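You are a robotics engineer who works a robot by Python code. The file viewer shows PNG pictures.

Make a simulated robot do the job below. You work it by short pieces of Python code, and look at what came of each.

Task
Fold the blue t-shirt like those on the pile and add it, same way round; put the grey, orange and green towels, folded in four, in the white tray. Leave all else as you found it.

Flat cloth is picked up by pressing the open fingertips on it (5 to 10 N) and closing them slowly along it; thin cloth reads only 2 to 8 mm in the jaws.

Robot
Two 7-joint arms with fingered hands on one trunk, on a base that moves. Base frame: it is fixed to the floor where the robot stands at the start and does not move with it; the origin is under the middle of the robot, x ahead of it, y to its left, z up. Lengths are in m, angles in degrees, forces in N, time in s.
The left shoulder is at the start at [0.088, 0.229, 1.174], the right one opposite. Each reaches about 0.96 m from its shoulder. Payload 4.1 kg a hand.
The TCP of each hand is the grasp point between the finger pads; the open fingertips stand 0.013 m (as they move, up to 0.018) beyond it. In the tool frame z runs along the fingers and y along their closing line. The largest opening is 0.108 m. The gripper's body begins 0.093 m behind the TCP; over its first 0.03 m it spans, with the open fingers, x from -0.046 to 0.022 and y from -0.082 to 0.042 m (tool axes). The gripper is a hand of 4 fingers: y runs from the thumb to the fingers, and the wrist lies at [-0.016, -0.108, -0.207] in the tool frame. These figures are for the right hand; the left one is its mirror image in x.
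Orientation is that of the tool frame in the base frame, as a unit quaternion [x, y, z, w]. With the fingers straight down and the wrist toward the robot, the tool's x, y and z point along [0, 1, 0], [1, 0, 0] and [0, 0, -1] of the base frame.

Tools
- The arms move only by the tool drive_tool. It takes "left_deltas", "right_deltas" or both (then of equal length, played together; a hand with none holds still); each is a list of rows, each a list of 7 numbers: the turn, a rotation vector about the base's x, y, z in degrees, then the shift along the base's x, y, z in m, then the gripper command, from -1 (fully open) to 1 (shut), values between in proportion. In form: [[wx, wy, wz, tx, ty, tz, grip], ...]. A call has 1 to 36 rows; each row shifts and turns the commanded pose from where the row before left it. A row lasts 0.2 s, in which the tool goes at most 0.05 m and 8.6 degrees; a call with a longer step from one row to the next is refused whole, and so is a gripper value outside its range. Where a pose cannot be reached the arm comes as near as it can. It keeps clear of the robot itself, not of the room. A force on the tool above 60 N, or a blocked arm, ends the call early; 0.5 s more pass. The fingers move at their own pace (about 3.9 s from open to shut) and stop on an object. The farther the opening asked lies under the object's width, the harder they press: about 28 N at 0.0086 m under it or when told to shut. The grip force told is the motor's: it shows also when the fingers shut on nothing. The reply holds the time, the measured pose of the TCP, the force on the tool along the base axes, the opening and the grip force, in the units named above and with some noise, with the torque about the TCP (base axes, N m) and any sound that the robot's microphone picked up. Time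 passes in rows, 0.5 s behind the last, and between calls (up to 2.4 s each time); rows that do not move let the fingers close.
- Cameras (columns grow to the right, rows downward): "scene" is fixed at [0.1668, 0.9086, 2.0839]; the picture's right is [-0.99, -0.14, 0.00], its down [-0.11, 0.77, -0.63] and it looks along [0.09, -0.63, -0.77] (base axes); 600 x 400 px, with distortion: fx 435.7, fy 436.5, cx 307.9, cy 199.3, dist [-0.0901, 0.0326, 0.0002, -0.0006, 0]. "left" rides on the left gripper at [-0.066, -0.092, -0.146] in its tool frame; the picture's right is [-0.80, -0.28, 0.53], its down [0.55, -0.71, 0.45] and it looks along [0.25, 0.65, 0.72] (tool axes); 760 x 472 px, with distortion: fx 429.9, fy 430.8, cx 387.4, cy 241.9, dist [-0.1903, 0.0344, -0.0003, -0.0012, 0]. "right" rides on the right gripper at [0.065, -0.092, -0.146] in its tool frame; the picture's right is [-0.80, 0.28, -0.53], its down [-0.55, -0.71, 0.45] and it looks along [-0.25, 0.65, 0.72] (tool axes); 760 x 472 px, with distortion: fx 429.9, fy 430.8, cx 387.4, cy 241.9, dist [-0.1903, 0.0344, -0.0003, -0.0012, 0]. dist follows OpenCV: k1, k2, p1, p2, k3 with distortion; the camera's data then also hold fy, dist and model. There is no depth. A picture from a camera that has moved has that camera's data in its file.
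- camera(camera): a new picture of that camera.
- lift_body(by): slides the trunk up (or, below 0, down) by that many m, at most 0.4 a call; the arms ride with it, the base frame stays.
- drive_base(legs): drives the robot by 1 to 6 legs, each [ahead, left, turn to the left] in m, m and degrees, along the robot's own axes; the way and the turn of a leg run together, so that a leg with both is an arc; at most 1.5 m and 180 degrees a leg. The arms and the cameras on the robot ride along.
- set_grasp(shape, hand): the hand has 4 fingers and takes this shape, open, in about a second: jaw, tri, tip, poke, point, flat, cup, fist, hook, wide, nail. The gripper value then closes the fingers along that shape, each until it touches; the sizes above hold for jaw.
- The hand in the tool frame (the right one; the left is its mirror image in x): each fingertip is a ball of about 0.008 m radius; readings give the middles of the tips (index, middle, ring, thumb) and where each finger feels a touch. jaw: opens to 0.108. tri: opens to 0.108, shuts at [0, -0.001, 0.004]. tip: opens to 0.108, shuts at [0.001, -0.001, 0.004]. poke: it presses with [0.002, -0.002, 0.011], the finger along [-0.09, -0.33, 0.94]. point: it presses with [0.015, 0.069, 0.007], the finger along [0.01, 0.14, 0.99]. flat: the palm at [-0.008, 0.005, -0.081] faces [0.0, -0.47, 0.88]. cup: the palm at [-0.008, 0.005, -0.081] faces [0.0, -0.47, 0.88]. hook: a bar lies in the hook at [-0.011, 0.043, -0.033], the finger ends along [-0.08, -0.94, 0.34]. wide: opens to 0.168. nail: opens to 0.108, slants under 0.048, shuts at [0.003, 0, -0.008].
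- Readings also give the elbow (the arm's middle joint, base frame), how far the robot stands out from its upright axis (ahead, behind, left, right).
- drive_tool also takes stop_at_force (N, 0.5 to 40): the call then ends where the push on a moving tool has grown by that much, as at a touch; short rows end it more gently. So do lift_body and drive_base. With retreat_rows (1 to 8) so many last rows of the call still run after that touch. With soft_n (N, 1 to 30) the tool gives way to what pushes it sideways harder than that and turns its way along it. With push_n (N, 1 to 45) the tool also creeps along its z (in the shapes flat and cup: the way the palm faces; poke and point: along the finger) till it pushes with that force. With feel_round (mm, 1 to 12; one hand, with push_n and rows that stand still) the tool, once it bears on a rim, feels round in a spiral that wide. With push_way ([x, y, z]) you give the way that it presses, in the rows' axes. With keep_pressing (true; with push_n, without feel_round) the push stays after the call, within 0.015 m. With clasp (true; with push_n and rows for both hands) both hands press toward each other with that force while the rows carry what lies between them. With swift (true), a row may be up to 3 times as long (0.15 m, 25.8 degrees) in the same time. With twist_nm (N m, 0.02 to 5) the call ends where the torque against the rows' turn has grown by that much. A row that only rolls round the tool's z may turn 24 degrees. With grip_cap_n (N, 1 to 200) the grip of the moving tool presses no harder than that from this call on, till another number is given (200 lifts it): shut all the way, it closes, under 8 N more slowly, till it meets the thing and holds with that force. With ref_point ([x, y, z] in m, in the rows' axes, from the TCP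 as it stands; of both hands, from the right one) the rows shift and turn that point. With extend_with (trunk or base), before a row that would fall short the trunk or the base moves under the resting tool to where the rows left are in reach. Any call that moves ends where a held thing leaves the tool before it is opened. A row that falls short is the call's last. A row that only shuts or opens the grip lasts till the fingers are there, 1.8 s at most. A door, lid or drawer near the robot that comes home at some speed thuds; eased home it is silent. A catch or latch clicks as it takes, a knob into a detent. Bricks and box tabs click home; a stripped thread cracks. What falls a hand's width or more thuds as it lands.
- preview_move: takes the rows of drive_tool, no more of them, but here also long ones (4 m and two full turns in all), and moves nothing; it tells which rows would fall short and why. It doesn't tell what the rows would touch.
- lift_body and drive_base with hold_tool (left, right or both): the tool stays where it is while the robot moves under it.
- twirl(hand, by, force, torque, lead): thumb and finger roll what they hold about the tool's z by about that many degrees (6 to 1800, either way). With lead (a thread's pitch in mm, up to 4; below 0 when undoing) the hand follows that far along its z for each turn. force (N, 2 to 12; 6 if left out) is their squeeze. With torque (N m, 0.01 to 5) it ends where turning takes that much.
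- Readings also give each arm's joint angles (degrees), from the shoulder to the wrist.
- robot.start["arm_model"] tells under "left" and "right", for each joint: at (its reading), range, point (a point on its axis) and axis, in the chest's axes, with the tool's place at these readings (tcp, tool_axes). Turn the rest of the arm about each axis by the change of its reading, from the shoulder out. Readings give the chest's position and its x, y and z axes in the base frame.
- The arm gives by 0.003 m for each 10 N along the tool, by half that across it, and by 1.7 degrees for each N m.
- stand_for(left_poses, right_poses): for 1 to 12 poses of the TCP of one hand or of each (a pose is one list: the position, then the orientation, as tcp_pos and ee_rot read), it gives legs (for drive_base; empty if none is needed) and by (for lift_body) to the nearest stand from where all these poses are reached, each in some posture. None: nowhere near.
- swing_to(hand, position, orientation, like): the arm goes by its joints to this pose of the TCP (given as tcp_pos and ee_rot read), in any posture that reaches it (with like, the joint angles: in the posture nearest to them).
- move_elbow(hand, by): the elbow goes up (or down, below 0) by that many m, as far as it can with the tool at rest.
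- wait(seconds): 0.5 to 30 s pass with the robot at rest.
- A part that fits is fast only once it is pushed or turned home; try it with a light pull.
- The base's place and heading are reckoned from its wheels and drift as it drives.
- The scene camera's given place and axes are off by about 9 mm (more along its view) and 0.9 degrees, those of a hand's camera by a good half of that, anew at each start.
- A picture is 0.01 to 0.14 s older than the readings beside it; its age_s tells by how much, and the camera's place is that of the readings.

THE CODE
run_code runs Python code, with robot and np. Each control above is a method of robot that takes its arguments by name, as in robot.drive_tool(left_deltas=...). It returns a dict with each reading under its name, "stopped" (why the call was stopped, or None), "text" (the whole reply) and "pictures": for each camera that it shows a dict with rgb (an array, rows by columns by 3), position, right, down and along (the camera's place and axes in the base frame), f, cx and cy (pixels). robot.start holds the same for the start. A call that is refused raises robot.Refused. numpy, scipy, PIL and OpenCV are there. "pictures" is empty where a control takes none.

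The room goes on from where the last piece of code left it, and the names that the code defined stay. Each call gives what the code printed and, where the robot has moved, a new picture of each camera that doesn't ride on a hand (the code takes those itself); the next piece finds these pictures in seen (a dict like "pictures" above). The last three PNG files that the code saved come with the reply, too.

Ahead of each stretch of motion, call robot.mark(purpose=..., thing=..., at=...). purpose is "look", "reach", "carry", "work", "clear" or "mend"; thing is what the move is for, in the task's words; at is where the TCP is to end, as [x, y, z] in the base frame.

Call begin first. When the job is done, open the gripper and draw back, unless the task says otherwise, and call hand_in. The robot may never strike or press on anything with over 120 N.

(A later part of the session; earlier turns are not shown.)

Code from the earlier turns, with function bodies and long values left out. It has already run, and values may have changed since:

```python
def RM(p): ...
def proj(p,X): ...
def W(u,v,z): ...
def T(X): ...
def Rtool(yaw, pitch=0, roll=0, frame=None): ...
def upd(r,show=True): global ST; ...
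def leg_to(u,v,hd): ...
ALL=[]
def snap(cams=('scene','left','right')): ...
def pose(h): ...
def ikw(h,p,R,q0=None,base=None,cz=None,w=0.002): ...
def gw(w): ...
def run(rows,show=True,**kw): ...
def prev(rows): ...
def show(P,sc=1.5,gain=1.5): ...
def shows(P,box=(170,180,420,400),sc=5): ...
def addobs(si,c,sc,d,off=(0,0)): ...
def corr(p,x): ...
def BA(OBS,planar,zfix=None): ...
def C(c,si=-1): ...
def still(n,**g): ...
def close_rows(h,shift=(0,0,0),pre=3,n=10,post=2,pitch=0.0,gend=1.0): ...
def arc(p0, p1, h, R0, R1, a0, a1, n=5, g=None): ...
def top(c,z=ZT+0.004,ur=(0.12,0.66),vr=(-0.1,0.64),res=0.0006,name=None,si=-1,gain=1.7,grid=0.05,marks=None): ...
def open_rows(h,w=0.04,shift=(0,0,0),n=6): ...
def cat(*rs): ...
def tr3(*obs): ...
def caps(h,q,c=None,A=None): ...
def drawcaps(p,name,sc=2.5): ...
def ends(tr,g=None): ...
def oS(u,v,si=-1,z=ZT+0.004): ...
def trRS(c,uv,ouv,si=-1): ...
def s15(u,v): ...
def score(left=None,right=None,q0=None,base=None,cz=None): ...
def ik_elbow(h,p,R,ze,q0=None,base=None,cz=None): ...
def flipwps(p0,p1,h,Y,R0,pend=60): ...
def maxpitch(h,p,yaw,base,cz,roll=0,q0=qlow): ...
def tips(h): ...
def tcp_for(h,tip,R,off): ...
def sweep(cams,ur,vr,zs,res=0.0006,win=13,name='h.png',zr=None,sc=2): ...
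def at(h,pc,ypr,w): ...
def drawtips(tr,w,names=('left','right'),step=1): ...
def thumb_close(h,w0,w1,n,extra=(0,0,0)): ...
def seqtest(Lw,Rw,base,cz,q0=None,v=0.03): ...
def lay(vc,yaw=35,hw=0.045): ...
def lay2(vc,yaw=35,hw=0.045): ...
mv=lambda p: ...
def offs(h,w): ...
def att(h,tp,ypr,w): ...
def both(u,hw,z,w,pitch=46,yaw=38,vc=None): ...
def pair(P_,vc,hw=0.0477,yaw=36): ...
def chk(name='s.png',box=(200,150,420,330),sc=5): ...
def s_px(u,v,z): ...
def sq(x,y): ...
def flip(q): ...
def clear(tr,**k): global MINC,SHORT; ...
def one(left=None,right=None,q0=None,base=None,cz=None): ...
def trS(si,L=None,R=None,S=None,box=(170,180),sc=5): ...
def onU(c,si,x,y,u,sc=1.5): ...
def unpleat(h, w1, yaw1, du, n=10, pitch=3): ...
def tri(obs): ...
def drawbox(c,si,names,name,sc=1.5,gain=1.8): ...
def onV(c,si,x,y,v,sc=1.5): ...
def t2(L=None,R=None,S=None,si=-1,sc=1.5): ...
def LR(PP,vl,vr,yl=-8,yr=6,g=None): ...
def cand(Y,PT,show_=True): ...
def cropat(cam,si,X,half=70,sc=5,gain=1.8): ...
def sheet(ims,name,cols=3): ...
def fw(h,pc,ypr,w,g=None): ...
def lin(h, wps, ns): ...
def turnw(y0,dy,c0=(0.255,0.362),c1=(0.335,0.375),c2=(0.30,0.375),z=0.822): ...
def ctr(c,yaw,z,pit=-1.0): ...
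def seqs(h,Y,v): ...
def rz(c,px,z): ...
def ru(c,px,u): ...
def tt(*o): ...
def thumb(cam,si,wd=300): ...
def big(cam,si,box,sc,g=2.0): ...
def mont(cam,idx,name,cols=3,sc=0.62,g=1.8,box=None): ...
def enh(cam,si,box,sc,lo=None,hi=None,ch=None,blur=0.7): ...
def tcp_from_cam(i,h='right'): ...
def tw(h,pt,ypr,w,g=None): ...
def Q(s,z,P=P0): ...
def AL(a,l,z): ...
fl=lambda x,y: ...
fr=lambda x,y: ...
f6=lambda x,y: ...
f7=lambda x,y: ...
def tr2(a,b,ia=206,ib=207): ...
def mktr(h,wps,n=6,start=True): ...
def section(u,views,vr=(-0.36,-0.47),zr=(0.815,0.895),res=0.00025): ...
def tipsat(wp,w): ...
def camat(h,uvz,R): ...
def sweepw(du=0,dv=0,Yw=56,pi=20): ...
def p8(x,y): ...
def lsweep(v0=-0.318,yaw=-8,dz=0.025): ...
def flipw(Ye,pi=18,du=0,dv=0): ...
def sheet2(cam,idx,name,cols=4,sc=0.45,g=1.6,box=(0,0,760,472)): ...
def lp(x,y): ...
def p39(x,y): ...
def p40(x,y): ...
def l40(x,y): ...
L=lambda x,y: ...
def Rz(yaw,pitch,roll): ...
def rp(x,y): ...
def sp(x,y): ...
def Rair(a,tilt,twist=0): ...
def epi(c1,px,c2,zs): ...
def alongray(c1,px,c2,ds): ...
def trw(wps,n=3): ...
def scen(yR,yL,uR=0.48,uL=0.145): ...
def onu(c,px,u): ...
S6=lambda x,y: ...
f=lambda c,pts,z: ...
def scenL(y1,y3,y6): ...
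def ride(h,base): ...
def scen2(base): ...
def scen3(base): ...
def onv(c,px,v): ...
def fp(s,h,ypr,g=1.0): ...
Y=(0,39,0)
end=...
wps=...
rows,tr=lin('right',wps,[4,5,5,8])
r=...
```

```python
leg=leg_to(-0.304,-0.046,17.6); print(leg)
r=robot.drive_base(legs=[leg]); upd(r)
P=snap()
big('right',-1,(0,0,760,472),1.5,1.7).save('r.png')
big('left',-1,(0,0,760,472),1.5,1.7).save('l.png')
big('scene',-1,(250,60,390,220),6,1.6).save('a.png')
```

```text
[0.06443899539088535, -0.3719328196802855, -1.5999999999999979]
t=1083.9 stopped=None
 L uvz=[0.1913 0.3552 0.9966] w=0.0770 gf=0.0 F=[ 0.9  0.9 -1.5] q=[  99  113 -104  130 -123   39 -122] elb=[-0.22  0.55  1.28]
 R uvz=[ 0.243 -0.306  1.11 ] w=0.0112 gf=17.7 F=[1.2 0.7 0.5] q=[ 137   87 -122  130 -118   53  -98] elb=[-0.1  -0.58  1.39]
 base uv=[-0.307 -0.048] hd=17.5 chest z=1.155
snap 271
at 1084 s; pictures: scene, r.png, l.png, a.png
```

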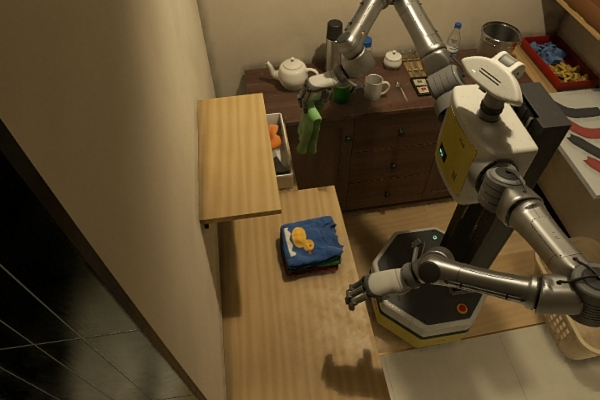

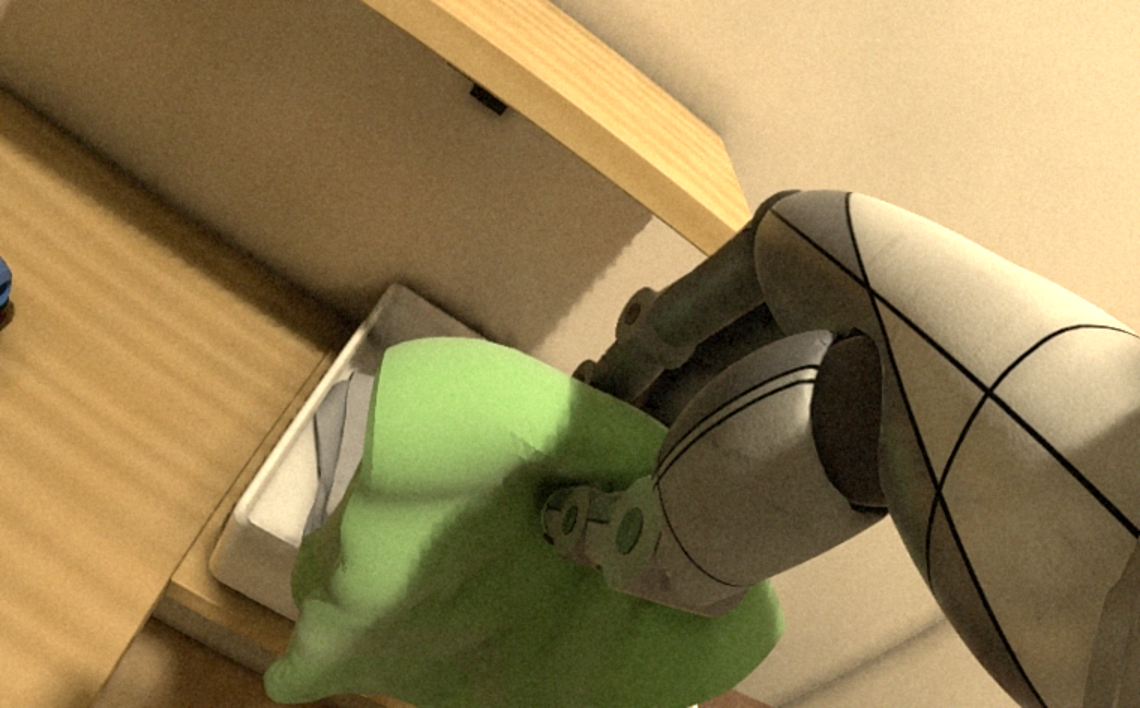

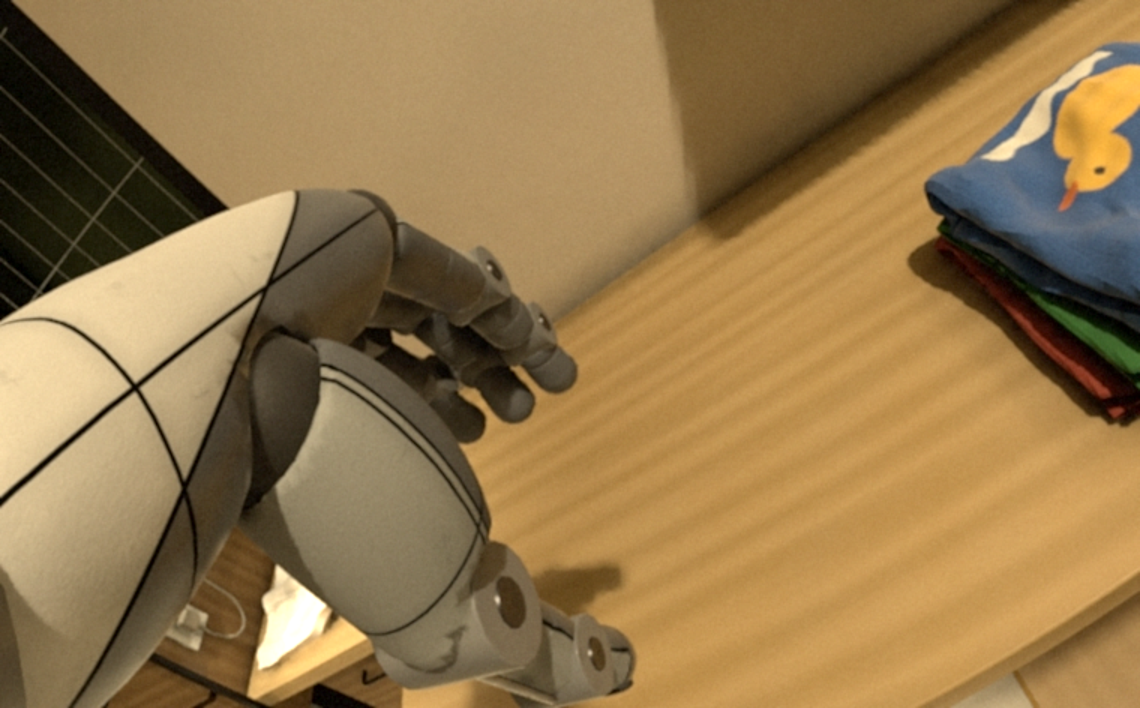

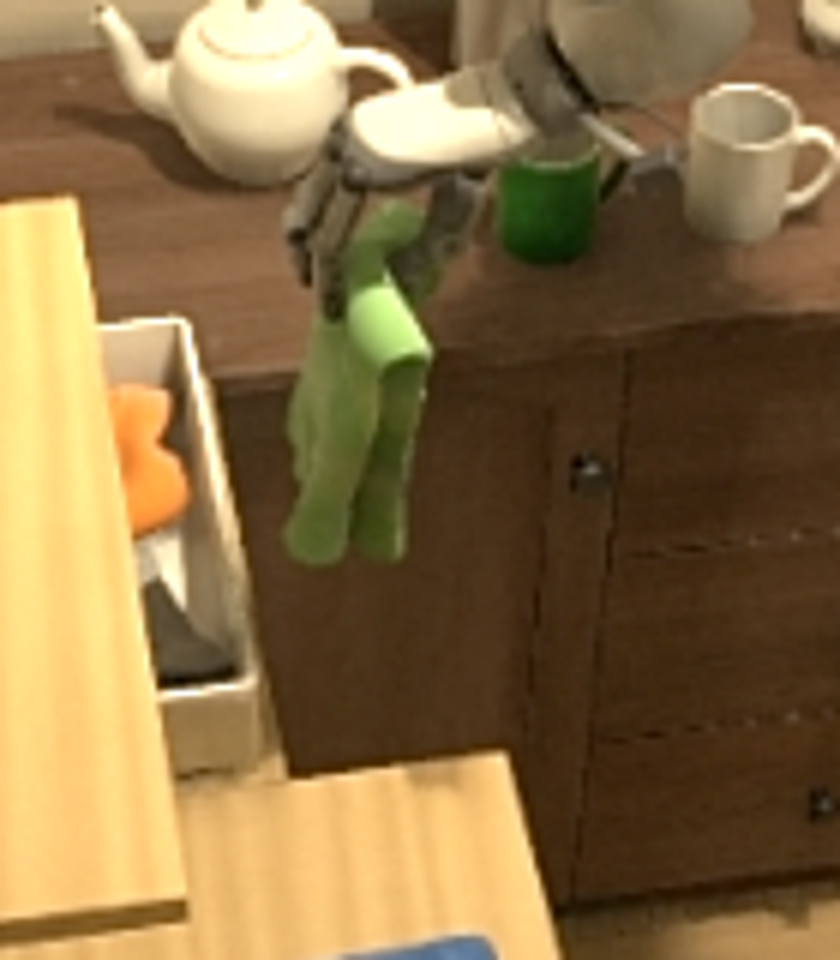

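```python
cR=C('right',-1)
print('rim',[rz(cR,(x/1.5,y/1.5),0.888).round(3) for x,y in [(395,284),(236,514),(295,548),(478,337)]])
print('shelf bottom front',[rz(cR,(x/1.5,y/1.5),1.137).round(3) for x,y in [(365,2),(705,253)]],'top',[rz(cR,(x/1.5,y/1.5),1.157).round(3) for x,y in [(437,2),(748,210),(720,138)]])
print('grey left',[rz(cR,(x/1.5,y/1.5),0.835).round(3) for x,y in [(352,373),(315,415),(318,480),(305,535)]])
print('green spine',[onu(cR,(x/1.5,y/1.5),0.235) for x,y in [(387,350),(783,630),(270,690)]])
big('right',-1,(130,170,330,472),4,1.5).save('r.png')
```

```text
rim [array([ 0.603, -0.209,  0.888]), array([ 0.323, -0.215,  0.888]), array([ 0.323, -0.253,  0.888]), array([ 0.607, -0.298,  0.888])]
shelf bottom front [array([ 0.403, -0.14 ,  1.137]), array([ 0.406, -0.336,  1.137])] top [array([ 0.397, -0.17 ,  1.157]), array([ 0.46 , -0.355,  1.157]), array([ 0.625, -0.352,  1.157])]
grey left [array([ 0.532, -0.222,  0.835]), array([ 0.468, -0.217,  0.835]), array([ 0.416, -0.245,  0.835]), array([ 0.37 , -0.257,  0.835])]
green spine [array([ 0.235, -0.238,  1.118]), array([ 0.235, -0.388,  1.106]), array([ 0.235, -0.274,  0.909])]
at 1084 s; pictures: r.png
```

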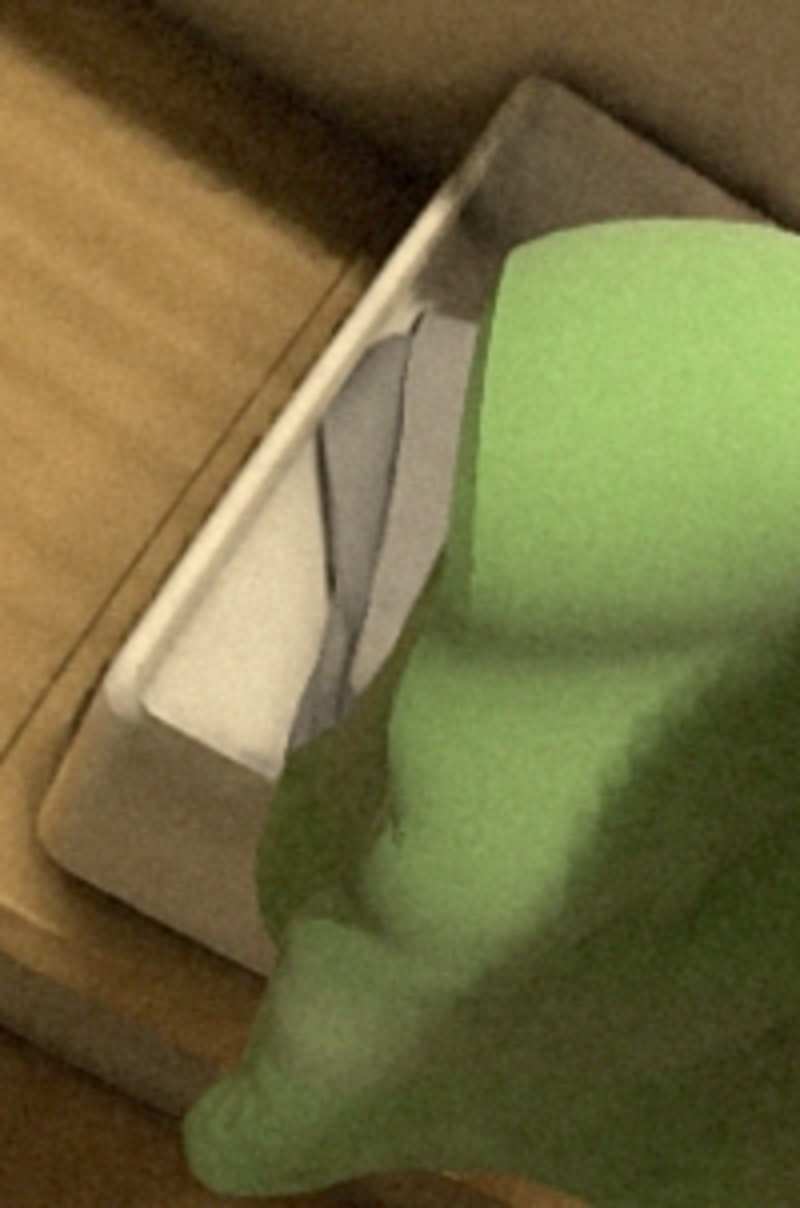

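```python
vv=-0.303
SW=[((0.245,vv,1.05),Rtool(0,17,0),1.0),((0.265,vv,1.0),Rtool(0,14,0),1.0),((0.33,vv,0.972),Rtool(0,12,0),1.0),((0.40,vv,0.95),Rtool(0,15,0),1.0),((0.46,vv,0.928),Rtool(0,19,0),1.0),((0.505,vv,0.902),Rtool(0,19,0),1.0),((0.522,vv,0.889),Rtool(0,19,0),1.0)]
REL=[((0.524,vv,0.882),Rtool(0,17,0),1.0),tw('right',(0.52,vv,0.878),(0,17,0),0.036),tw('right',(0.535,vv,0.878),(0,19,0),0.032),((0.52,vv,0.925),Rtool(0,27,0),gw(0.032)),((0.42,vv,0.96),Rtool(0,27,0),gw(0.04))]
rows,tr=lin('right',SW+REL,[2,2,4,4,4,4,2,1,3,2,3,3]); clear(tr); r=prev(rows)
print([np.round(w[0],3) for w in REL])
```

```text
n 35 short {} {('right', 'shelf'): ((-0.03), 'fore', 26), ('right', 'wall'): ((0.006), 'fing', 28), ('right', 'brk2'): ((0.03), 'wrist', 29), ('right', 'trayL'): ((0.058), 'fing', 23), ('right', 'brk2b'): ((0.056), 'palm', 30), ('right', 'trayB'): ((0.012), 'fing', 28)} {'right': array([ 100.,   66., -109.,  107., -155.,   48.,  -76.])}
34 rows; every row is in reach
right fingertips at the last pose, as now bent (base frame): [[0.503, -0.149, 0.962], [0.509, -0.167, 0.963], [0.509, -0.186, 0.963], [0.485, -0.163, 0.954]]
[array([ 0.524, -0.303,  0.882]), array([ 0.544, -0.3  ,  0.888]), array([ 0.557, -0.3  ,  0.889]), array([ 0.52 , -0.303,  0.925]), array([ 0.42 , -0.303,  0.96 ])]
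at 1086 s; pictures: scene
```

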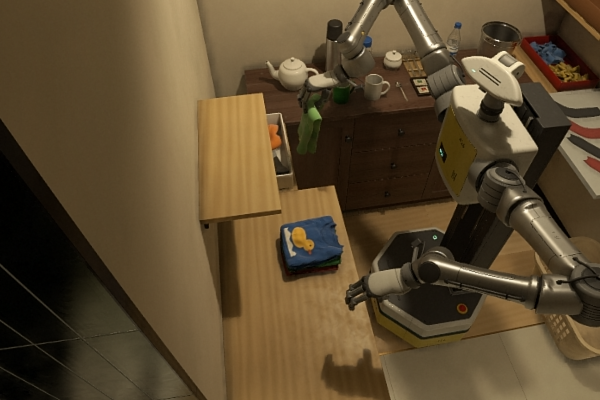

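```python
def mk(p1,p2,p3,yaw=0):
    SW=[((0.245,vv,1.05),Rtool(yaw/2,18,0),1.0),((0.265,vv,1.0),Rtool(yaw,16,0),1.0),((0.33,vv,0.972),Rtool(yaw,16,0),1.0),((0.40,vv,0.95),Rtool(yaw,p1,0),1.0),((0.46,vv,0.928),Rtool(yaw,p2,0),1.0),((0.503,vv,0.902),Rtool(yaw,p3,0),1.0),((0.517,vv,0.888),Rtool(yaw,p3,0),1.0)]
    REL=[((0.519,vv,0.882),Rtool(yaw,p3,0),1.0),tw('right',(0.516,vv,0.876),(yaw,p3,0),0.034),tw('right',(0.527,vv,0.876),(yaw,p3+1,0),0.032),((0.515,vv,0.925),Rtool(yaw,p3+10,0),gw(0.032)),((0.42,vv,0.96),Rtool(yaw,p3+5,0),gw(0.04))]
    return SW,REL
for a in [(20,24,26),(22,28,31),(24,30,35)]:
    SW,REL=mk(*a); rows,tr=lin('right',SW+REL,[2,2,4,4,4,4,2,1,3,2,3,3]); print(a); clear(tr)
# lower elbow seeds
p,R=pose('right')
for q0 in ([100,70,-80,128,-125,75,-100],[60,65,-45,130,-130,85,-115],[30,60,-15,130,-130,85,-130]):
    q,e,er,J=ikw('right',p,R,q0); print(q.round(0),round(e,4),T(J[3]).round(2))
    for a in [(15,19,19),(18,22,24)]:
        SW,REL=mk(*a); rows,tr=lin('right',SW+REL,[2,2,4,4,4,4,2,1,3,2,3,3]); print('  ',a,end=' '); clear(tr,q0={'right':q})
```

```text
(20, 24, 26)
n 35 short {} {('right', 'shelf'): ((0.006), 'wrist', 26), ('right', 'wall'): ((0.021), 'fing', 28), ('right', 'brk2'): ((0.031), 'wrist', 28), ('right', 'trayL'): ((0.059), 'fing', 23), ('right', 'trayB'): ((0.023), 'fing', 28)} {'right': array([  36.,   48.,  -18.,  108., -158.,   64., -140.])}
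(22, 28, 31)
n 35 short {'right': ((0.002), (2.0), 31)} {('right', 'shelf'): ((0.023), 'wrist', 27), ('right', 'wall'): ((0.026), 'fing', 28), ('right', 'trayL'): ((0.051), 'cam', 23), ('right', 'trayF'): ((0.056), 'cam', 23), ('right', 'trayB'): ((0.028), 'fing', 28)} {'right': array([  34.,   49.,  -19.,  110., -163.,   60., -136.])}
(24, 30, 35)
n 35 short {'right': ((0.002), (2.5), 31)} {('right', 'shelf'): ((0.055), 'wrist', 18), ('right', 'wall'): ((0.029), 'fing', 28), ('right', 'trayL'): ((0.041), 'cam', 23), ('right', 'trayF'): ((0.044), 'cam', 23), ('right', 'trayB'): ((0.031), 'fing', 28)} {'right': array([  24.,   23.,    6.,  110., -163.,   58., -171.])}
[ 100.   90.  -79.  130. -117.   65. -108.] 0.0 [-0.08 -0.61  1.31]
   (15, 19, 19) n 35 short {} {('right', 'shelf'): ((-0.014), 'wrist', 20), ('right', 'wall'): ((0.015), 'fing', 28), ('right', 'trayL'): ((0.058), 'fing', 28), ('right', 'trayB'): ((0.015), 'fing', 28)} {'right': array([  80.,   69.,  -80.,  105., -146.,   51., -101.])}
   (18, 22, 24) n 35 short {} {('right', 'shelf'): ((-0.001), 'wrist', 26), ('right', 'wall'): ((0.019), 'fing', 28), ('right', 'brk2'): ((0.056), 'wrist', 28), ('right', 'trayL'): ((0.059), 'fing', 23), ('right', 'trayB'): ((0.02), 'fing', 28)} {'right': array([  65.,   68.,  -62.,  108., -154.,   56., -106.])}
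[  63.   82.  -33.  129. -118.   81. -118.] 0.0 [-0.05 -0.62  1.21]
   (15, 19, 19) n 35 short {} {('right', 'shelf'): ((0.001), 'wrist', 20), ('right', 'wall'): ((0.015), 'fing', 28), ('right', 'trayL'): ((0.058), 'fing', 28), ('right', 'trayB'): ((0.015), 'fing', 28)} {'right': array([  53.,   62.,  -42.,  104., -147.,   61., -124.])}
   (18, 22, 24) n 35 short {} {('right', 'shelf'): ((0.014), 'wrist', 26), ('right', 'wall'): ((0.019), 'fing', 28), ('right', 'trayL'): ((0.059), 'fing', 23), ('right', 'trayB'): ((0.02), 'fing', 28)} {'right': array([  50.,   62.,  -41.,  107., -154.,   60., -121.])}
[  49.   66.   -9.  129. -124.   97. -130.] 0.0 [-0.01 -0.6   1.11]
   (15, 19, 19) n 35 short {} {('right', 'shelf'): ((0.015), 'wrist', 20), ('right', 'wall'): ((0.015), 'fing', 28), ('right', 'trayL'): ((0.058), 'fing', 28), ('right', 'trayB'): ((0.015), 'fing', 28)} {'right': array([  42.,   52.,  -24.,  104., -150.,   67., -139.])}
   (18, 22, 24) n 35 short {} {('right', 'shelf'): ((0.029), 'wrist', 26), ('right', 'wall'): ((0.019), 'fing', 28), ('right', 'trayL'): ((0.059), 'fing', 23), ('right', 'trayB'): ((0.02), 'fing', 28)} {'right': array([  38.,   50.,  -20.,  107., -156.,   65., -139.])}
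at 1086 s; pictures: none, as the robot has not moved
```

```python
for cz in (1.055,1.02):
    for a in [(18,22,24),(20,26,28)]:
        SW,REL=mk(*a)
        wl=[(SW[1][0],SW[1][1])]+[(w[0],w[1]) for w in SW[2:]+REL]
        tr={'right':trw([((0.243,-0.306,1.11-(1.155-cz)),pose('right')[1])]+wl),'left':trw([((0.191,0.355,0.996-(1.155-cz)),pose('left')[1])]*(len(wl)+1))}
        print(cz,a,end=' '); clear(tr,cz=cz)
q,e,er,J=ikw('right',*pose('right'),[30,60,-15,130,-130,85,-130])
for a in [(20,26,28),(20,27,30)]:
    SW,REL=mk(*a); rows,tr=lin('right',SW+REL,[2,2,4,4,4,4,2,1,3,2,3,3]); print('  ',a,end=' '); clear(tr,q0={'right':q})
```

```text
1.055 (18, 22, 24) n 34 short {} {('right', 'shelf'): ((-0.003), 'wrist', 24), ('right', 'wall'): ((0.019), 'fing', 27), ('right', 'brk2'): ((0.043), 'wrist', 27), ('right', 'trayL'): ((0.059), 'fing', 21), ('right', 'trayB'): ((0.02), 'fing', 27)} {'right': array([ 111.,   71., -110.,  107., -143.,   45.,  -86.]), 'left': array([  99.,  112., -104.,  130., -123.,   38., -122.])}
1.055 (20, 26, 28) n 34 short {} {('right', 'shelf'): ((0.01), 'wrist', 24), ('right', 'wall'): ((0.023), 'fing', 27), ('right', 'brk2'): ((0.045), 'wrist', 27), ('right', 'trayL'): ((0.059), 'cam', 21), ('right', 'trayB'): ((0.025), 'fing', 27)} {'right': array([ 109.,   71., -108.,  111., -151.,   48.,  -80.]), 'left': array([  99.,  112., -104.,  130., -123.,   38., -122.])}
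1.02 (18, 22, 24) n 34 short {} {('right', 'shelf'): ((-0.002), 'wrist', 24), ('right', 'wall'): ((0.019), 'fing', 27), ('right', 'brk2'): ((0.052), 'wrist', 27), ('right', 'trayL'): ((0.059), 'fing', 21), ('right', 'trayB'): ((0.02), 'fing', 27)} {'right': array([ 115.,   72., -111.,  106., -136.,   44.,  -91.]), 'left': array([  99.,  112., -104.,  130., -123.,   38., -122.])}
1.02 (20, 26, 28) n 34 short {} {('right', 'shelf'): ((0.01), 'wrist', 24), ('right', 'wall'): ((0.023), 'fing', 27), ('right', 'brk2'): ((0.05), 'wrist', 27), ('right', 'trayL'): ((0.059), 'cam', 21), ('right', 'trayB'): ((0.025), 'fing', 27)} {'right': array([ 113.,   72., -109.,  109., -145.,   47.,  -85.]), 'left': array([  99.,  112., -104.,  130., -123.,   38., -122.])}
   (20, 26, 28) n 35 short {'right': ((0.001), (1.5), 31)} {('right', 'shelf'): ((0.04), 'wrist', 27), ('right', 'wall'): ((0.023), 'fing', 28), ('right', 'trayL'): ((0.059), 'cam', 23), ('right', 'trayB'): ((0.025), 'fing', 28)} {'right': array([  34.,   46.,  -15.,  109., -160.,   63., -142.])}
   (20, 27, 30) n 35 short {'right': ((0.002), (1.8), 31)} {('right', 'shelf'): ((0.045), 'wrist', 29), ('right', 'wall'): ((0.025), 'fing', 28), ('right', 'trayL'): ((0.053), 'cam', 23), ('right', 'trayF'): ((0.059), 'cam', 23), ('right', 'trayB'): ((0.027), 'fing', 28)} {'right': array([  32.,   44.,  -13.,  110., -162.,   62., -143.])}
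at 1086 s; pictures: none, as the robot has not moved
```

```python
r=robot.move_elbow(hand='right',by=-0.25); upd(r)
SW,REL=mk(19,24,26)
rows,tr=lin('right',SW+REL,[2,2,4,4,4,4,2,1,3,2,3,3]); clear(tr); r=prev(rows)
```

```text
t=1088.3 stopped=None
 L uvz=[0.1911 0.3548 0.9966] w=0.0770 gf=0.2 F=[-0.8 -0.2 -2.1] q=[  99  113 -104  130 -123   39 -122] elb=[-0.22  0.55  1.28]
 R uvz=[ 0.2429 -0.3066  1.1098] w=0.0112 gf=18.2 F=[0.4 1.  0.2] q=[  52   72  -15  129 -122   92 -125] elb=[-0.02 -0.61  1.15]
 base uv=[-0.307 -0.048] hd=17.5 chest z=1.156
n 35 short {} {('right', 'shelf'): ((0.029), 'wrist', 26), ('right', 'wall'): ((0.021), 'fing', 28), ('right', 'trayL'): ((0.059), 'fing', 23), ('right', 'trayB'): ((0.023), 'fing', 28)} {'right': array([  36.,   48.,  -18.,  108., -158.,   64., -140.])}
34 rows; every row is in reach
right fingertips at the last pose, as now bent (base frame): [[0.502, -0.149, 0.964], [0.509, -0.166, 0.964], [0.509, -0.185, 0.964], [0.485, -0.163, 0.954]]
at 1090 s; pictures: scene
```

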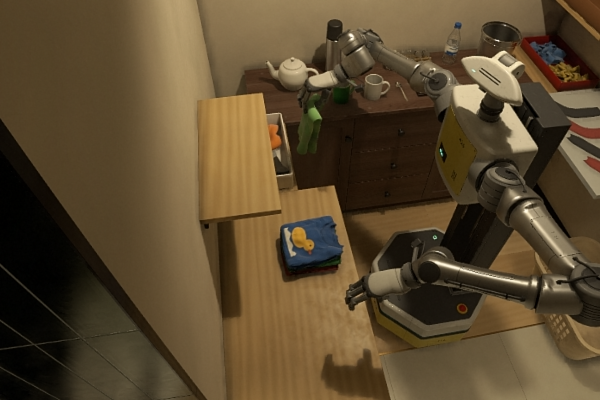

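```python
robot.mark(purpose='carry',thing='green towel',at=list(map(float,W(0.517,vv,0.888))))
rows,tr=lin('right',SW[:4],[3,3,4,4]); r=run(rows)
rows,tr=lin('right',SW[4:]+REL,[4,4,2,1,3,2,3,3]); clear(tr)
if MINC>0.015 and not r['stopped']:
    rows,tr=lin('right',SW[4:],[4,4,2]); r=run(rows)
P=snap()
big('right',-1,(0,0,760,472),1.5,2.0).save('r.png')
big('scene',-1,(250,60,390,220),6,1.6).save('a.png')
```

```text
t=1093.0 stopped=None
 L uvz=[0.1916 0.3552 0.9966] w=0.0770 gf=0.0 F=[-0.3 -0.9 -2.4] q=[  99  113 -104  131 -123   39 -122] elb=[-0.22  0.55  1.28]
 R uvz=[ 0.4006 -0.3023  0.9495] w=0.0112 gf=17.9 F=[-0.1  0.  -0.3] q=[  45   57  -29  106 -144   70 -135] elb=[ 0.01 -0.57  1.04]
 base uv=[-0.307 -0.048] hd=17.5 chest z=1.155
n 23 short {} {('right', 'shelf'): ((0.029), 'wrist', 14), ('right', 'wall'): ((0.021), 'fing', 16), ('right', 'trayL'): ((0.059), 'fing', 11), ('right', 'trayB'): ((0.023), 'fing', 16)} {'right': array([  36.,   49.,  -18.,  108., -158.,   64., -140.])}
t=1096.3 stopped=None
 L uvz=[0.1914 0.3553 0.9965] w=0.0770 gf=0.1 F=[-0.4 -0.7 -1.3] q=[  99  113 -104  131 -123   39 -122] elb=[-0.22  0.55  1.28]
 R uvz=[ 0.5167 -0.3027  0.8882] w=0.0113 gf=19.0 F=[-0.5  0.2  0.3] q=[  47   46  -33   82 -155   49 -138] elb=[ 0.05 -0.51  1.01]
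 base uv=[-0.307 -0.048] hd=17.5 chest z=1.156
snap 272
at 1096 s; pictures: scene, r.png, a.png
```

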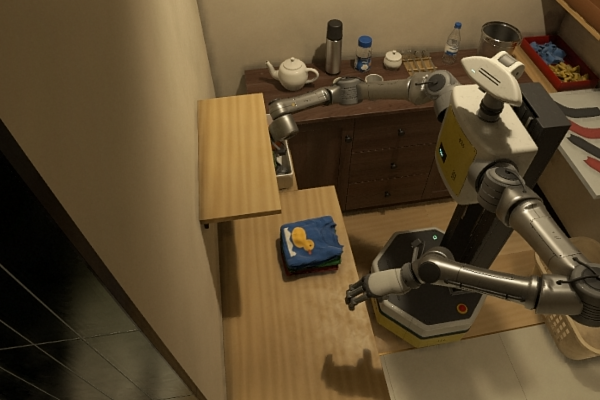

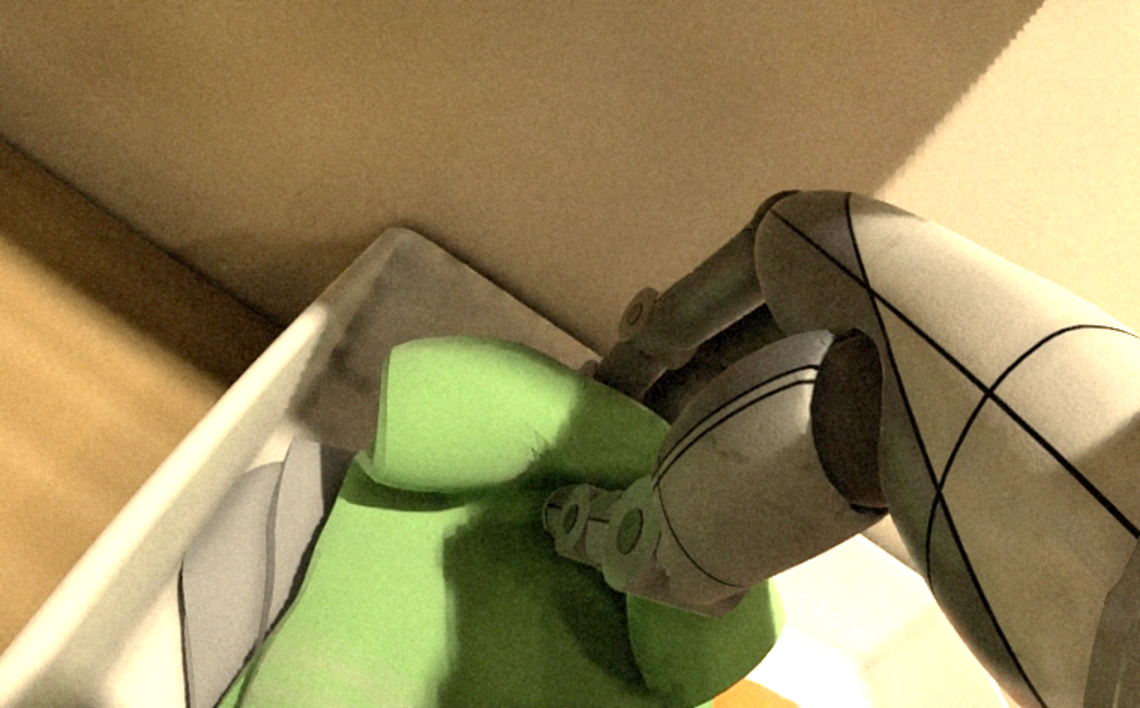

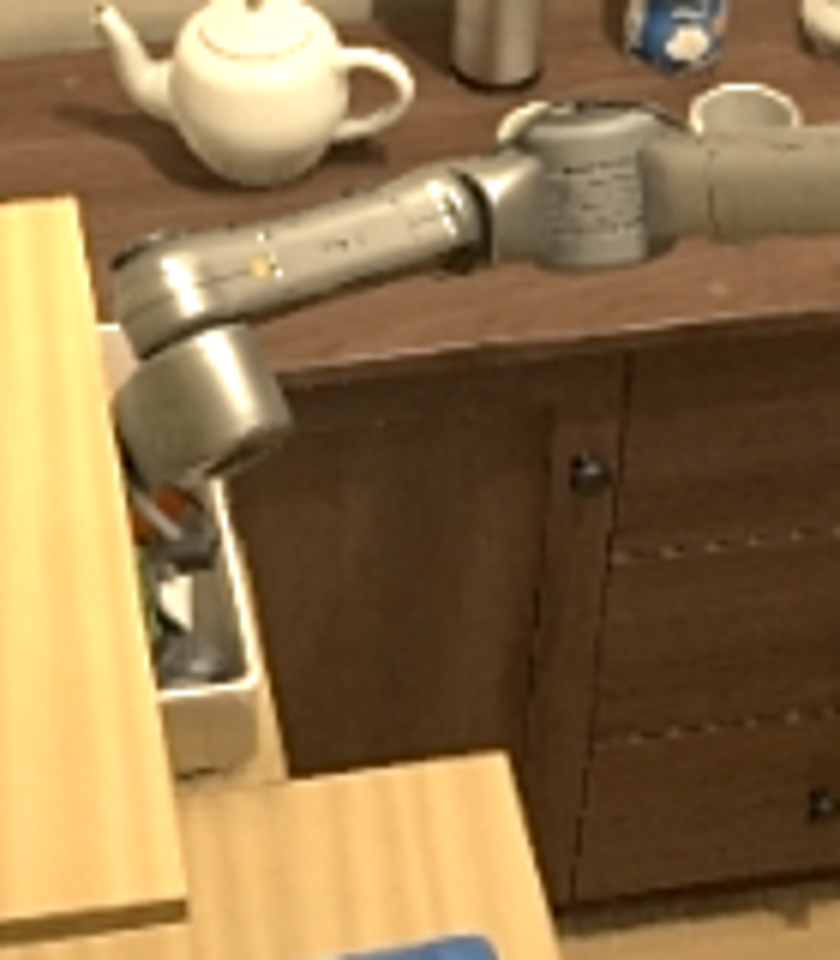

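```python
print('green end',[rz(C('scene',-1),(250+x/6,60+y/6),0.858).round(3) for x,y in [(148,565),(160,635)]])
REL=[((0.520,vv,0.881),Rtool(0,25,0),1.0),tw('right',(0.517,vv,0.875),(0,25,0),0.034),tw('right',(0.533,vv,0.878),(0,27,0),0.030),tw('right',(0.538,vv,0.912),(0,35,0),0.028),((0.50,vv,0.945),Rtool(0,36,0),gw(0.032)),((0.36,-0.36,0.985),Rtool(0,24,0),gw(0.05)),((0.28,-0.41,1.02),Rtool(0,8,0),gw(0.06))]
rows,tr=lin('right',REL,[2,5,3,3,2,4,4]); clear(tr); r=prev(rows)
```

```text
green end [array([ 0.369, -0.384,  0.858]), array([ 0.369, -0.32 ,  0.858])]
n 24 short {} {('right', 'shelf'): ((0.021), 'wrist', 13), ('right', 'wall'): ((0.016), 'fing', 10), ('right', 'trayL'): ((0.059), 'fing', 6), ('right', 'brk2b'): ((0.049), 'palm', 13), ('right', 'trayB'): ((0.021), 'fing', 10)} {'right': array([  36.,   80.,  -16.,  113., -115.,   72., -142.])}
23 rows; every row is in reach
right fingertips at the last pose, as now bent (base frame): [[0.402, -0.294, 1.018], [0.408, -0.311, 1.018], [0.409, -0.33, 1.022], [0.383, -0.308, 1.017]]
at 1096 s; pictures: scene
```

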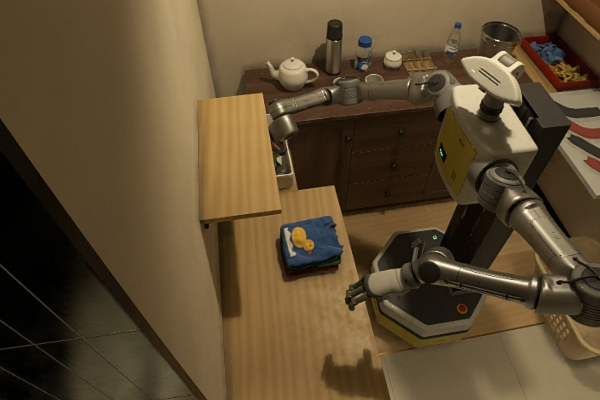

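```python
c0=C('right',-1);p0_,R0_=pose('right')
def vcam(uvz,R):
    c=dict(c0);Q=R@R0_.T
    c['position']=W(*uvz)+Q@(np.array(c0['position'])-p0_)
    for k in('right','down','along'): c[k]=Q@np.array(c0[k])
    return c
pts={'nearL':(0.335,-0.225,0.84),'farL':(0.59,-0.225,0.84),'nearR':(0.335,-0.545,0.83),'farR':(0.56,-0.545,0.83)}
for uvz,ypr in [((0.33,-0.50,1.02),(10,-3,0)),((0.30,-0.52,1.05),(12,-3,0)),((0.30,-0.50,1.05),(20,-5,0)),((0.32,-0.50,1.08),(15,-8,0)),((0.32,-0.53,1.08),(15,-8,0))]:
    c=vcam(uvz,Rtool(*ypr)); print(uvz,ypr,{k:np.round(np.array(proj(c,W(*v))).ravel()[:2]).tolist() for k,v in pts.items()})
    rows,tr=lin('right',REL[:5]+[((0.38,-0.38,0.985),Rtool(2,24,0),gw(0.05)),((0.32,-0.46,1.02),Rtool(ypr[0]*.6,8,0),gw(0.06)),(uvz,Rtool(*ypr),gw(0.06))],[2,5,3,3,2,4,4,3]); clear(tr)
```

```text
(0.33, -0.5, 1.02) (10, -3, 0) {'nearL': [24.0, 142.0], 'farL': [234.0, 30.0], 'nearR': [314.0, 414.0], 'farR': [425.0, 241.0]}
n 27 short {'right': ((0.005), (3.1), 26)} {('right', 'shelf'): ((0.021), 'wrist', 13), ('right', 'wall'): ((0.016), 'fing', 10), ('right', 'trayL'): ((0.059), 'fing', 6), ('right', 'brk2b'): ((0.049), 'palm', 13), ('right', 'trayB'): ((0.021), 'fing', 10)} {'right': array([  60.,   88.,  -53.,   88.,  -90.,   60., -171.])}
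(0.3, -0.52, 1.05) (12, -3, 0) {'nearL': [54.0, 125.0], 'farL': [244.0, 33.0], 'nearR': [303.0, 377.0], 'farR': [414.0, 230.0]}
n 27 short {'right': ((0.009), (5.9), 26)} {('right', 'shelf'): ((0.021), 'wrist', 13), ('right', 'wall'): ((0.016), 'fing', 10), ('right', 'trayL'): ((0.059), 'fing', 6), ('right', 'brk2b'): ((0.049), 'palm', 13), ('right', 'trayB'): ((0.021), 'fing', 10)} {'right': array([  52.,   92.,  -41.,   92.,  -90.,   64., -171.])}
(0.3, -0.5, 1.05) (20, -5, 0) {'nearL': [112.0, 117.0], 'farL': [304.0, 48.0], 'nearR': [323.0, 392.0], 'farR': [449.0, 259.0]}
n 27 short {'right': ((0.016), (10.4), 26)} {('right', 'shelf'): ((0.021), 'wrist', 13), ('right', 'wall'): ((0.016), 'fing', 10), ('right', 'trayL'): ((0.059), 'fing', 6), ('right', 'brk2b'): ((0.049), 'palm', 13), ('right', 'trayB'): ((0.021), 'fing', 10)} {'right': array([  59.,   91.,  -49.,   94.,  -90.,   64., -171.])}
(0.32, -0.5, 1.08) (15, -8, 0) {'nearL': [79.0, 143.0], 'farL': [268.0, 46.0], 'nearR': [305.0, 393.0], 'farR': [425.0, 251.0]}
n 27 short {'right': ((0.013), (8.1), 26)} {('right', 'shelf'): ((0.021), 'wrist', 13), ('right', 'wall'): ((0.016), 'fing', 10), ('right', 'trayL'): ((0.059), 'fing', 6), ('right', 'brk2b'): ((0.049), 'palm', 13), ('right', 'trayB'): ((0.021), 'fing', 10)} {'right': array([  66.,   87.,  -50.,   87.,  -90.,   73., -171.])}
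(0.32, -0.53, 1.08) (15, -8, 0) {'nearL': [62.0, 122.0], 'farL': [253.0, 30.0], 'nearR': [282.0, 371.0], 'farR': [409.0, 233.0]}
n 27 short {'right': ((0.017), (11.0), 26)} {('right', 'shelf'): ((0.021), 'wrist', 13), ('right', 'wall'): ((0.016), 'fing', 10), ('right', 'trayL'): ((0.059), 'fing', 6), ('right', 'brk2b'): ((0.049), 'palm', 13), ('right', 'trayB'): ((0.021), 'fing', 10)} {'right': array([  66.,   89.,  -52.,   86.,  -90.,   70., -171.])}
at 1096 s; pictures: none, as the robot has not moved
```

```python
for uvz,ypr in [((0.29,-0.49,1.03),(0,2,0)),((0.27,-0.50,1.05),(0,2,0)),((0.29,-0.50,1.04),(0,3,10)),((0.28,-0.49,1.05),(0,0,12)),((0.30,-0.48,1.06),(0,-2,15))]:
    c=vcam(uvz,Rtool(*ypr)); print(uvz,ypr,{k:np.round(np.array(proj(c,W(*v))).ravel()[:2]).tolist() for k,v in pts.items()})
    rows,tr=lin('right',REL[:5]+[((0.38,-0.38,0.985),Rtool(0,24,0),gw(0.05)),((0.32,-0.45,1.02),Rtool(0,10,ypr[2]/2),gw(0.06)),(uvz,Rtool(*ypr),gw(0.06))],[2,5,3,3,2,4,4,3]); clear(tr)
```

```text
(0.29, -0.49, 1.03) (0, 2, 0) {'nearL': [9.0, 174.0], 'farL': [188.0, 42.0], 'nearR': [332.0, 388.0], 'farR': [398.0, 219.0]}
n 27 short {} {('right', 'shelf'): ((0.021), 'wrist', 13), ('right', 'wall'): ((0.016), 'fing', 10), ('right', 'trayL'): ((0.059), 'fing', 6), ('right', 'brk2b'): ((0.049), 'palm', 13), ('right', 'trayB'): ((0.021), 'fing', 10)} {'right': array([  34.,   85.,  -17.,   99., -103.,   69., -158.])}
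(0.27, -0.5, 1.05) (0, 2, 0) {'nearL': [20.0, 167.0], 'farL': [188.0, 44.0], 'nearR': [321.0, 369.0], 'farR': [387.0, 212.0]}
n 27 short {} {('right', 'shelf'): ((0.021), 'wrist', 13), ('right', 'wall'): ((0.016), 'fing', 10), ('right', 'trayL'): ((0.059), 'fing', 6), ('right', 'brk2b'): ((0.049), 'palm', 13), ('right', 'trayB'): ((0.021), 'fing', 10)} {'right': array([  31.,   89.,  -13.,  101.,  -99.,   69., -159.])}
(0.29, -0.5, 1.04) (0, 3, 10) {'nearL': [40.0, 230.0], 'farL': [197.0, 94.0], 'nearR': [355.0, 406.0], 'farR': [414.0, 235.0]}
n 27 short {} {('right', 'shelf'): ((0.021), 'wrist', 13), ('right', 'wall'): ((0.016), 'fing', 10), ('right', 'trayL'): ((0.059), 'fing', 6), ('right', 'brk2b'): ((0.049), 'palm', 13), ('right', 'trayB'): ((0.021), 'fing', 10)} {'right': array([  27.,   85.,  -10.,   94.,  -93.,   65., -164.])}
(0.28, -0.49, 1.05) (0, 0, 12) {'nearL': [73.0, 234.0], 'farL': [218.0, 94.0], 'nearR': [377.0, 394.0], 'farR': [433.0, 228.0]}
n 27 short {} {('right', 'shelf'): ((0.021), 'wrist', 13), ('right', 'wall'): ((0.016), 'fing', 10), ('right', 'trayL'): ((0.059), 'fing', 6), ('right', 'brk2b'): ((0.049), 'palm', 13), ('right', 'trayB'): ((0.021), 'fing', 10)} {'right': array([  29.,   85.,  -11.,   94.,  -90.,   68., -162.])}
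(0.3, -0.48, 1.06) (0, -2, 15) {'nearL': [88.0, 266.0], 'farL': [226.0, 114.0], 'nearR': [393.0, 416.0], 'farR': [447.0, 241.0]}
n 27 short {} {('right', 'shelf'): ((0.021), 'wrist', 13), ('right', 'wall'): ((0.016), 'fing', 10), ('right', 'trayL'): ((0.059), 'fing', 6), ('right', 'brk2b'): ((0.049), 'palm', 13), ('right', 'trayB'): ((0.021), 'fing', 10)} {'right': array([  36.,   81.,  -14.,   89.,  -90.,   73., -162.])}
at 1096 s; pictures: none, as the robot has not moved
```

```python
rows,tr=lin('right',REL[:5]+[((0.38,-0.38,0.985),Rtool(0,24,0),gw(0.05)),((0.32,-0.45,1.02),Rtool(0,10,1),gw(0.06)),((0.285,-0.50,1.04),Rtool(0,2,3),gw(0.06))],[2,6,3,3,2,4,3,3]); clear(tr); r=prev(rows)
if MINC>0.012 and 'every row' in r['text']:
    robot.mark(purpose='clear',thing='green towel',at=list(map(float,W(0.285,-0.50,1.04))))
    r=run(rows)
P=snap()
big('right',-1,(0,0,480,472),2.3,1.5).save('r.png')
top('right',z=0.845,ur=(0.3,0.62),vr=(-0.58,-0.2),res=0.0004,name='s.png',gain=1.5)
```

```text
n 27 short {} {('right', 'shelf'): ((0.021), 'wrist', 14), ('right', 'wall'): ((0.016), 'fing', 11), ('right', 'trayL'): ((0.059), 'fing', 7), ('right', 'brk2b'): ((0.049), 'palm', 14), ('right', 'trayB'): ((0.021), 'fing', 11)} {'right': array([  31.,   86.,  -14.,   97.,  -99.,   68., -161.])}
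26 rows; every row is in reach
right fingertips at the last pose, as now bent (base frame): [[0.434, -0.377, 1.037], [0.44, -0.395, 1.036], [0.441, -0.414, 1.039], [0.415, -0.392, 1.038]]
t=1102.1 stopped=None
 L uvz=[0.191  0.3543 0.9971] w=0.0770 gf=0.1 F=[ 0.  -0.3 -1.4] q=[  99  113 -104  130 -123   39 -122] elb=[-0.22  0.55  1.28]
 R uvz=[ 0.2851 -0.5014  1.0406] w=0.0590 gf=0.1 F=[1.4 3.1 0.2] q=[  32   88  -16   98  -97   66 -161] elb=[-0.13 -0.66  1.17]
 base uv=[-0.307 -0.048] hd=17.5 chest z=1.155
snap 273
at 1102 s; pictures: scene, r.png, s.png
```

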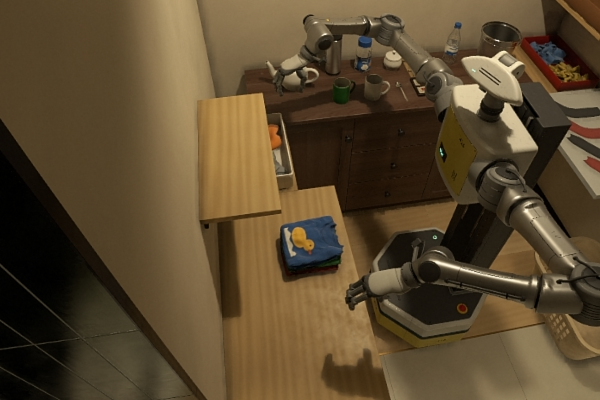

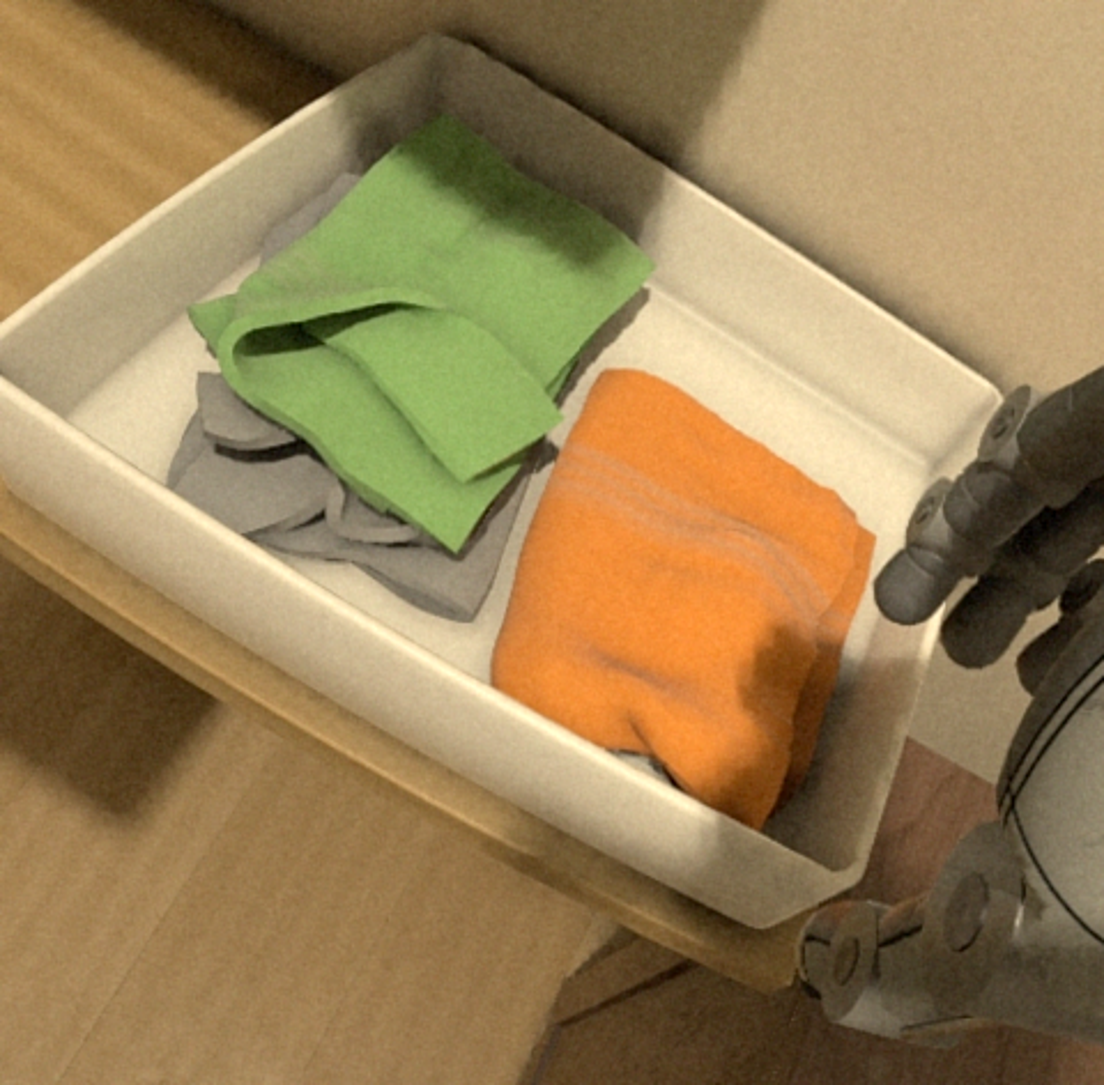

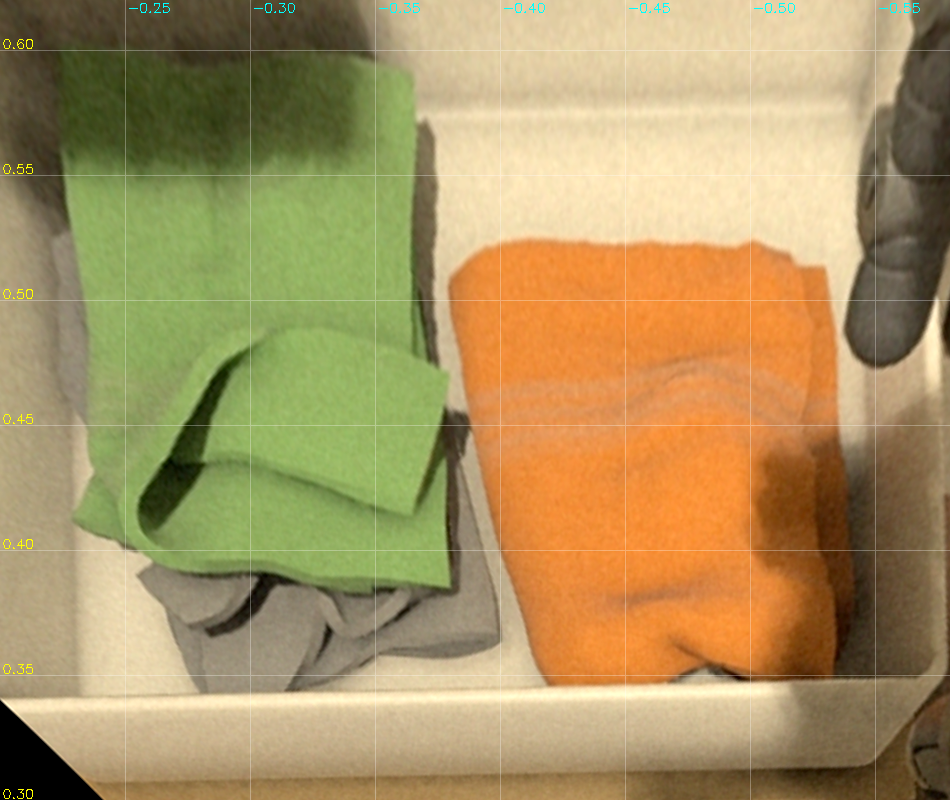

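```python
def avg(cam,n=8):
    ps=[robot.camera(camera=cam)['pictures'][cam] for _ in range(n)]
    c=dict(ps[-1]);c['rgb']=np.mean([np.asarray(p['rgb'],float) for p in ps],0).round().astype(np.uint8)
    ALL.append({cam:c});print('avg',len(ALL)-1);return c
avg('right')
big('right',-1,(60,100,260,290),6,1.5).save('a.png')
big('right',-1,(200,140,400,380),5,1.4).save('b.png')
big('right',216,(0,200,160,370),6,1.9).save('c.png')
```

```text
avg 274
at 1102 s; pictures: a.png, b.png, c.png
```

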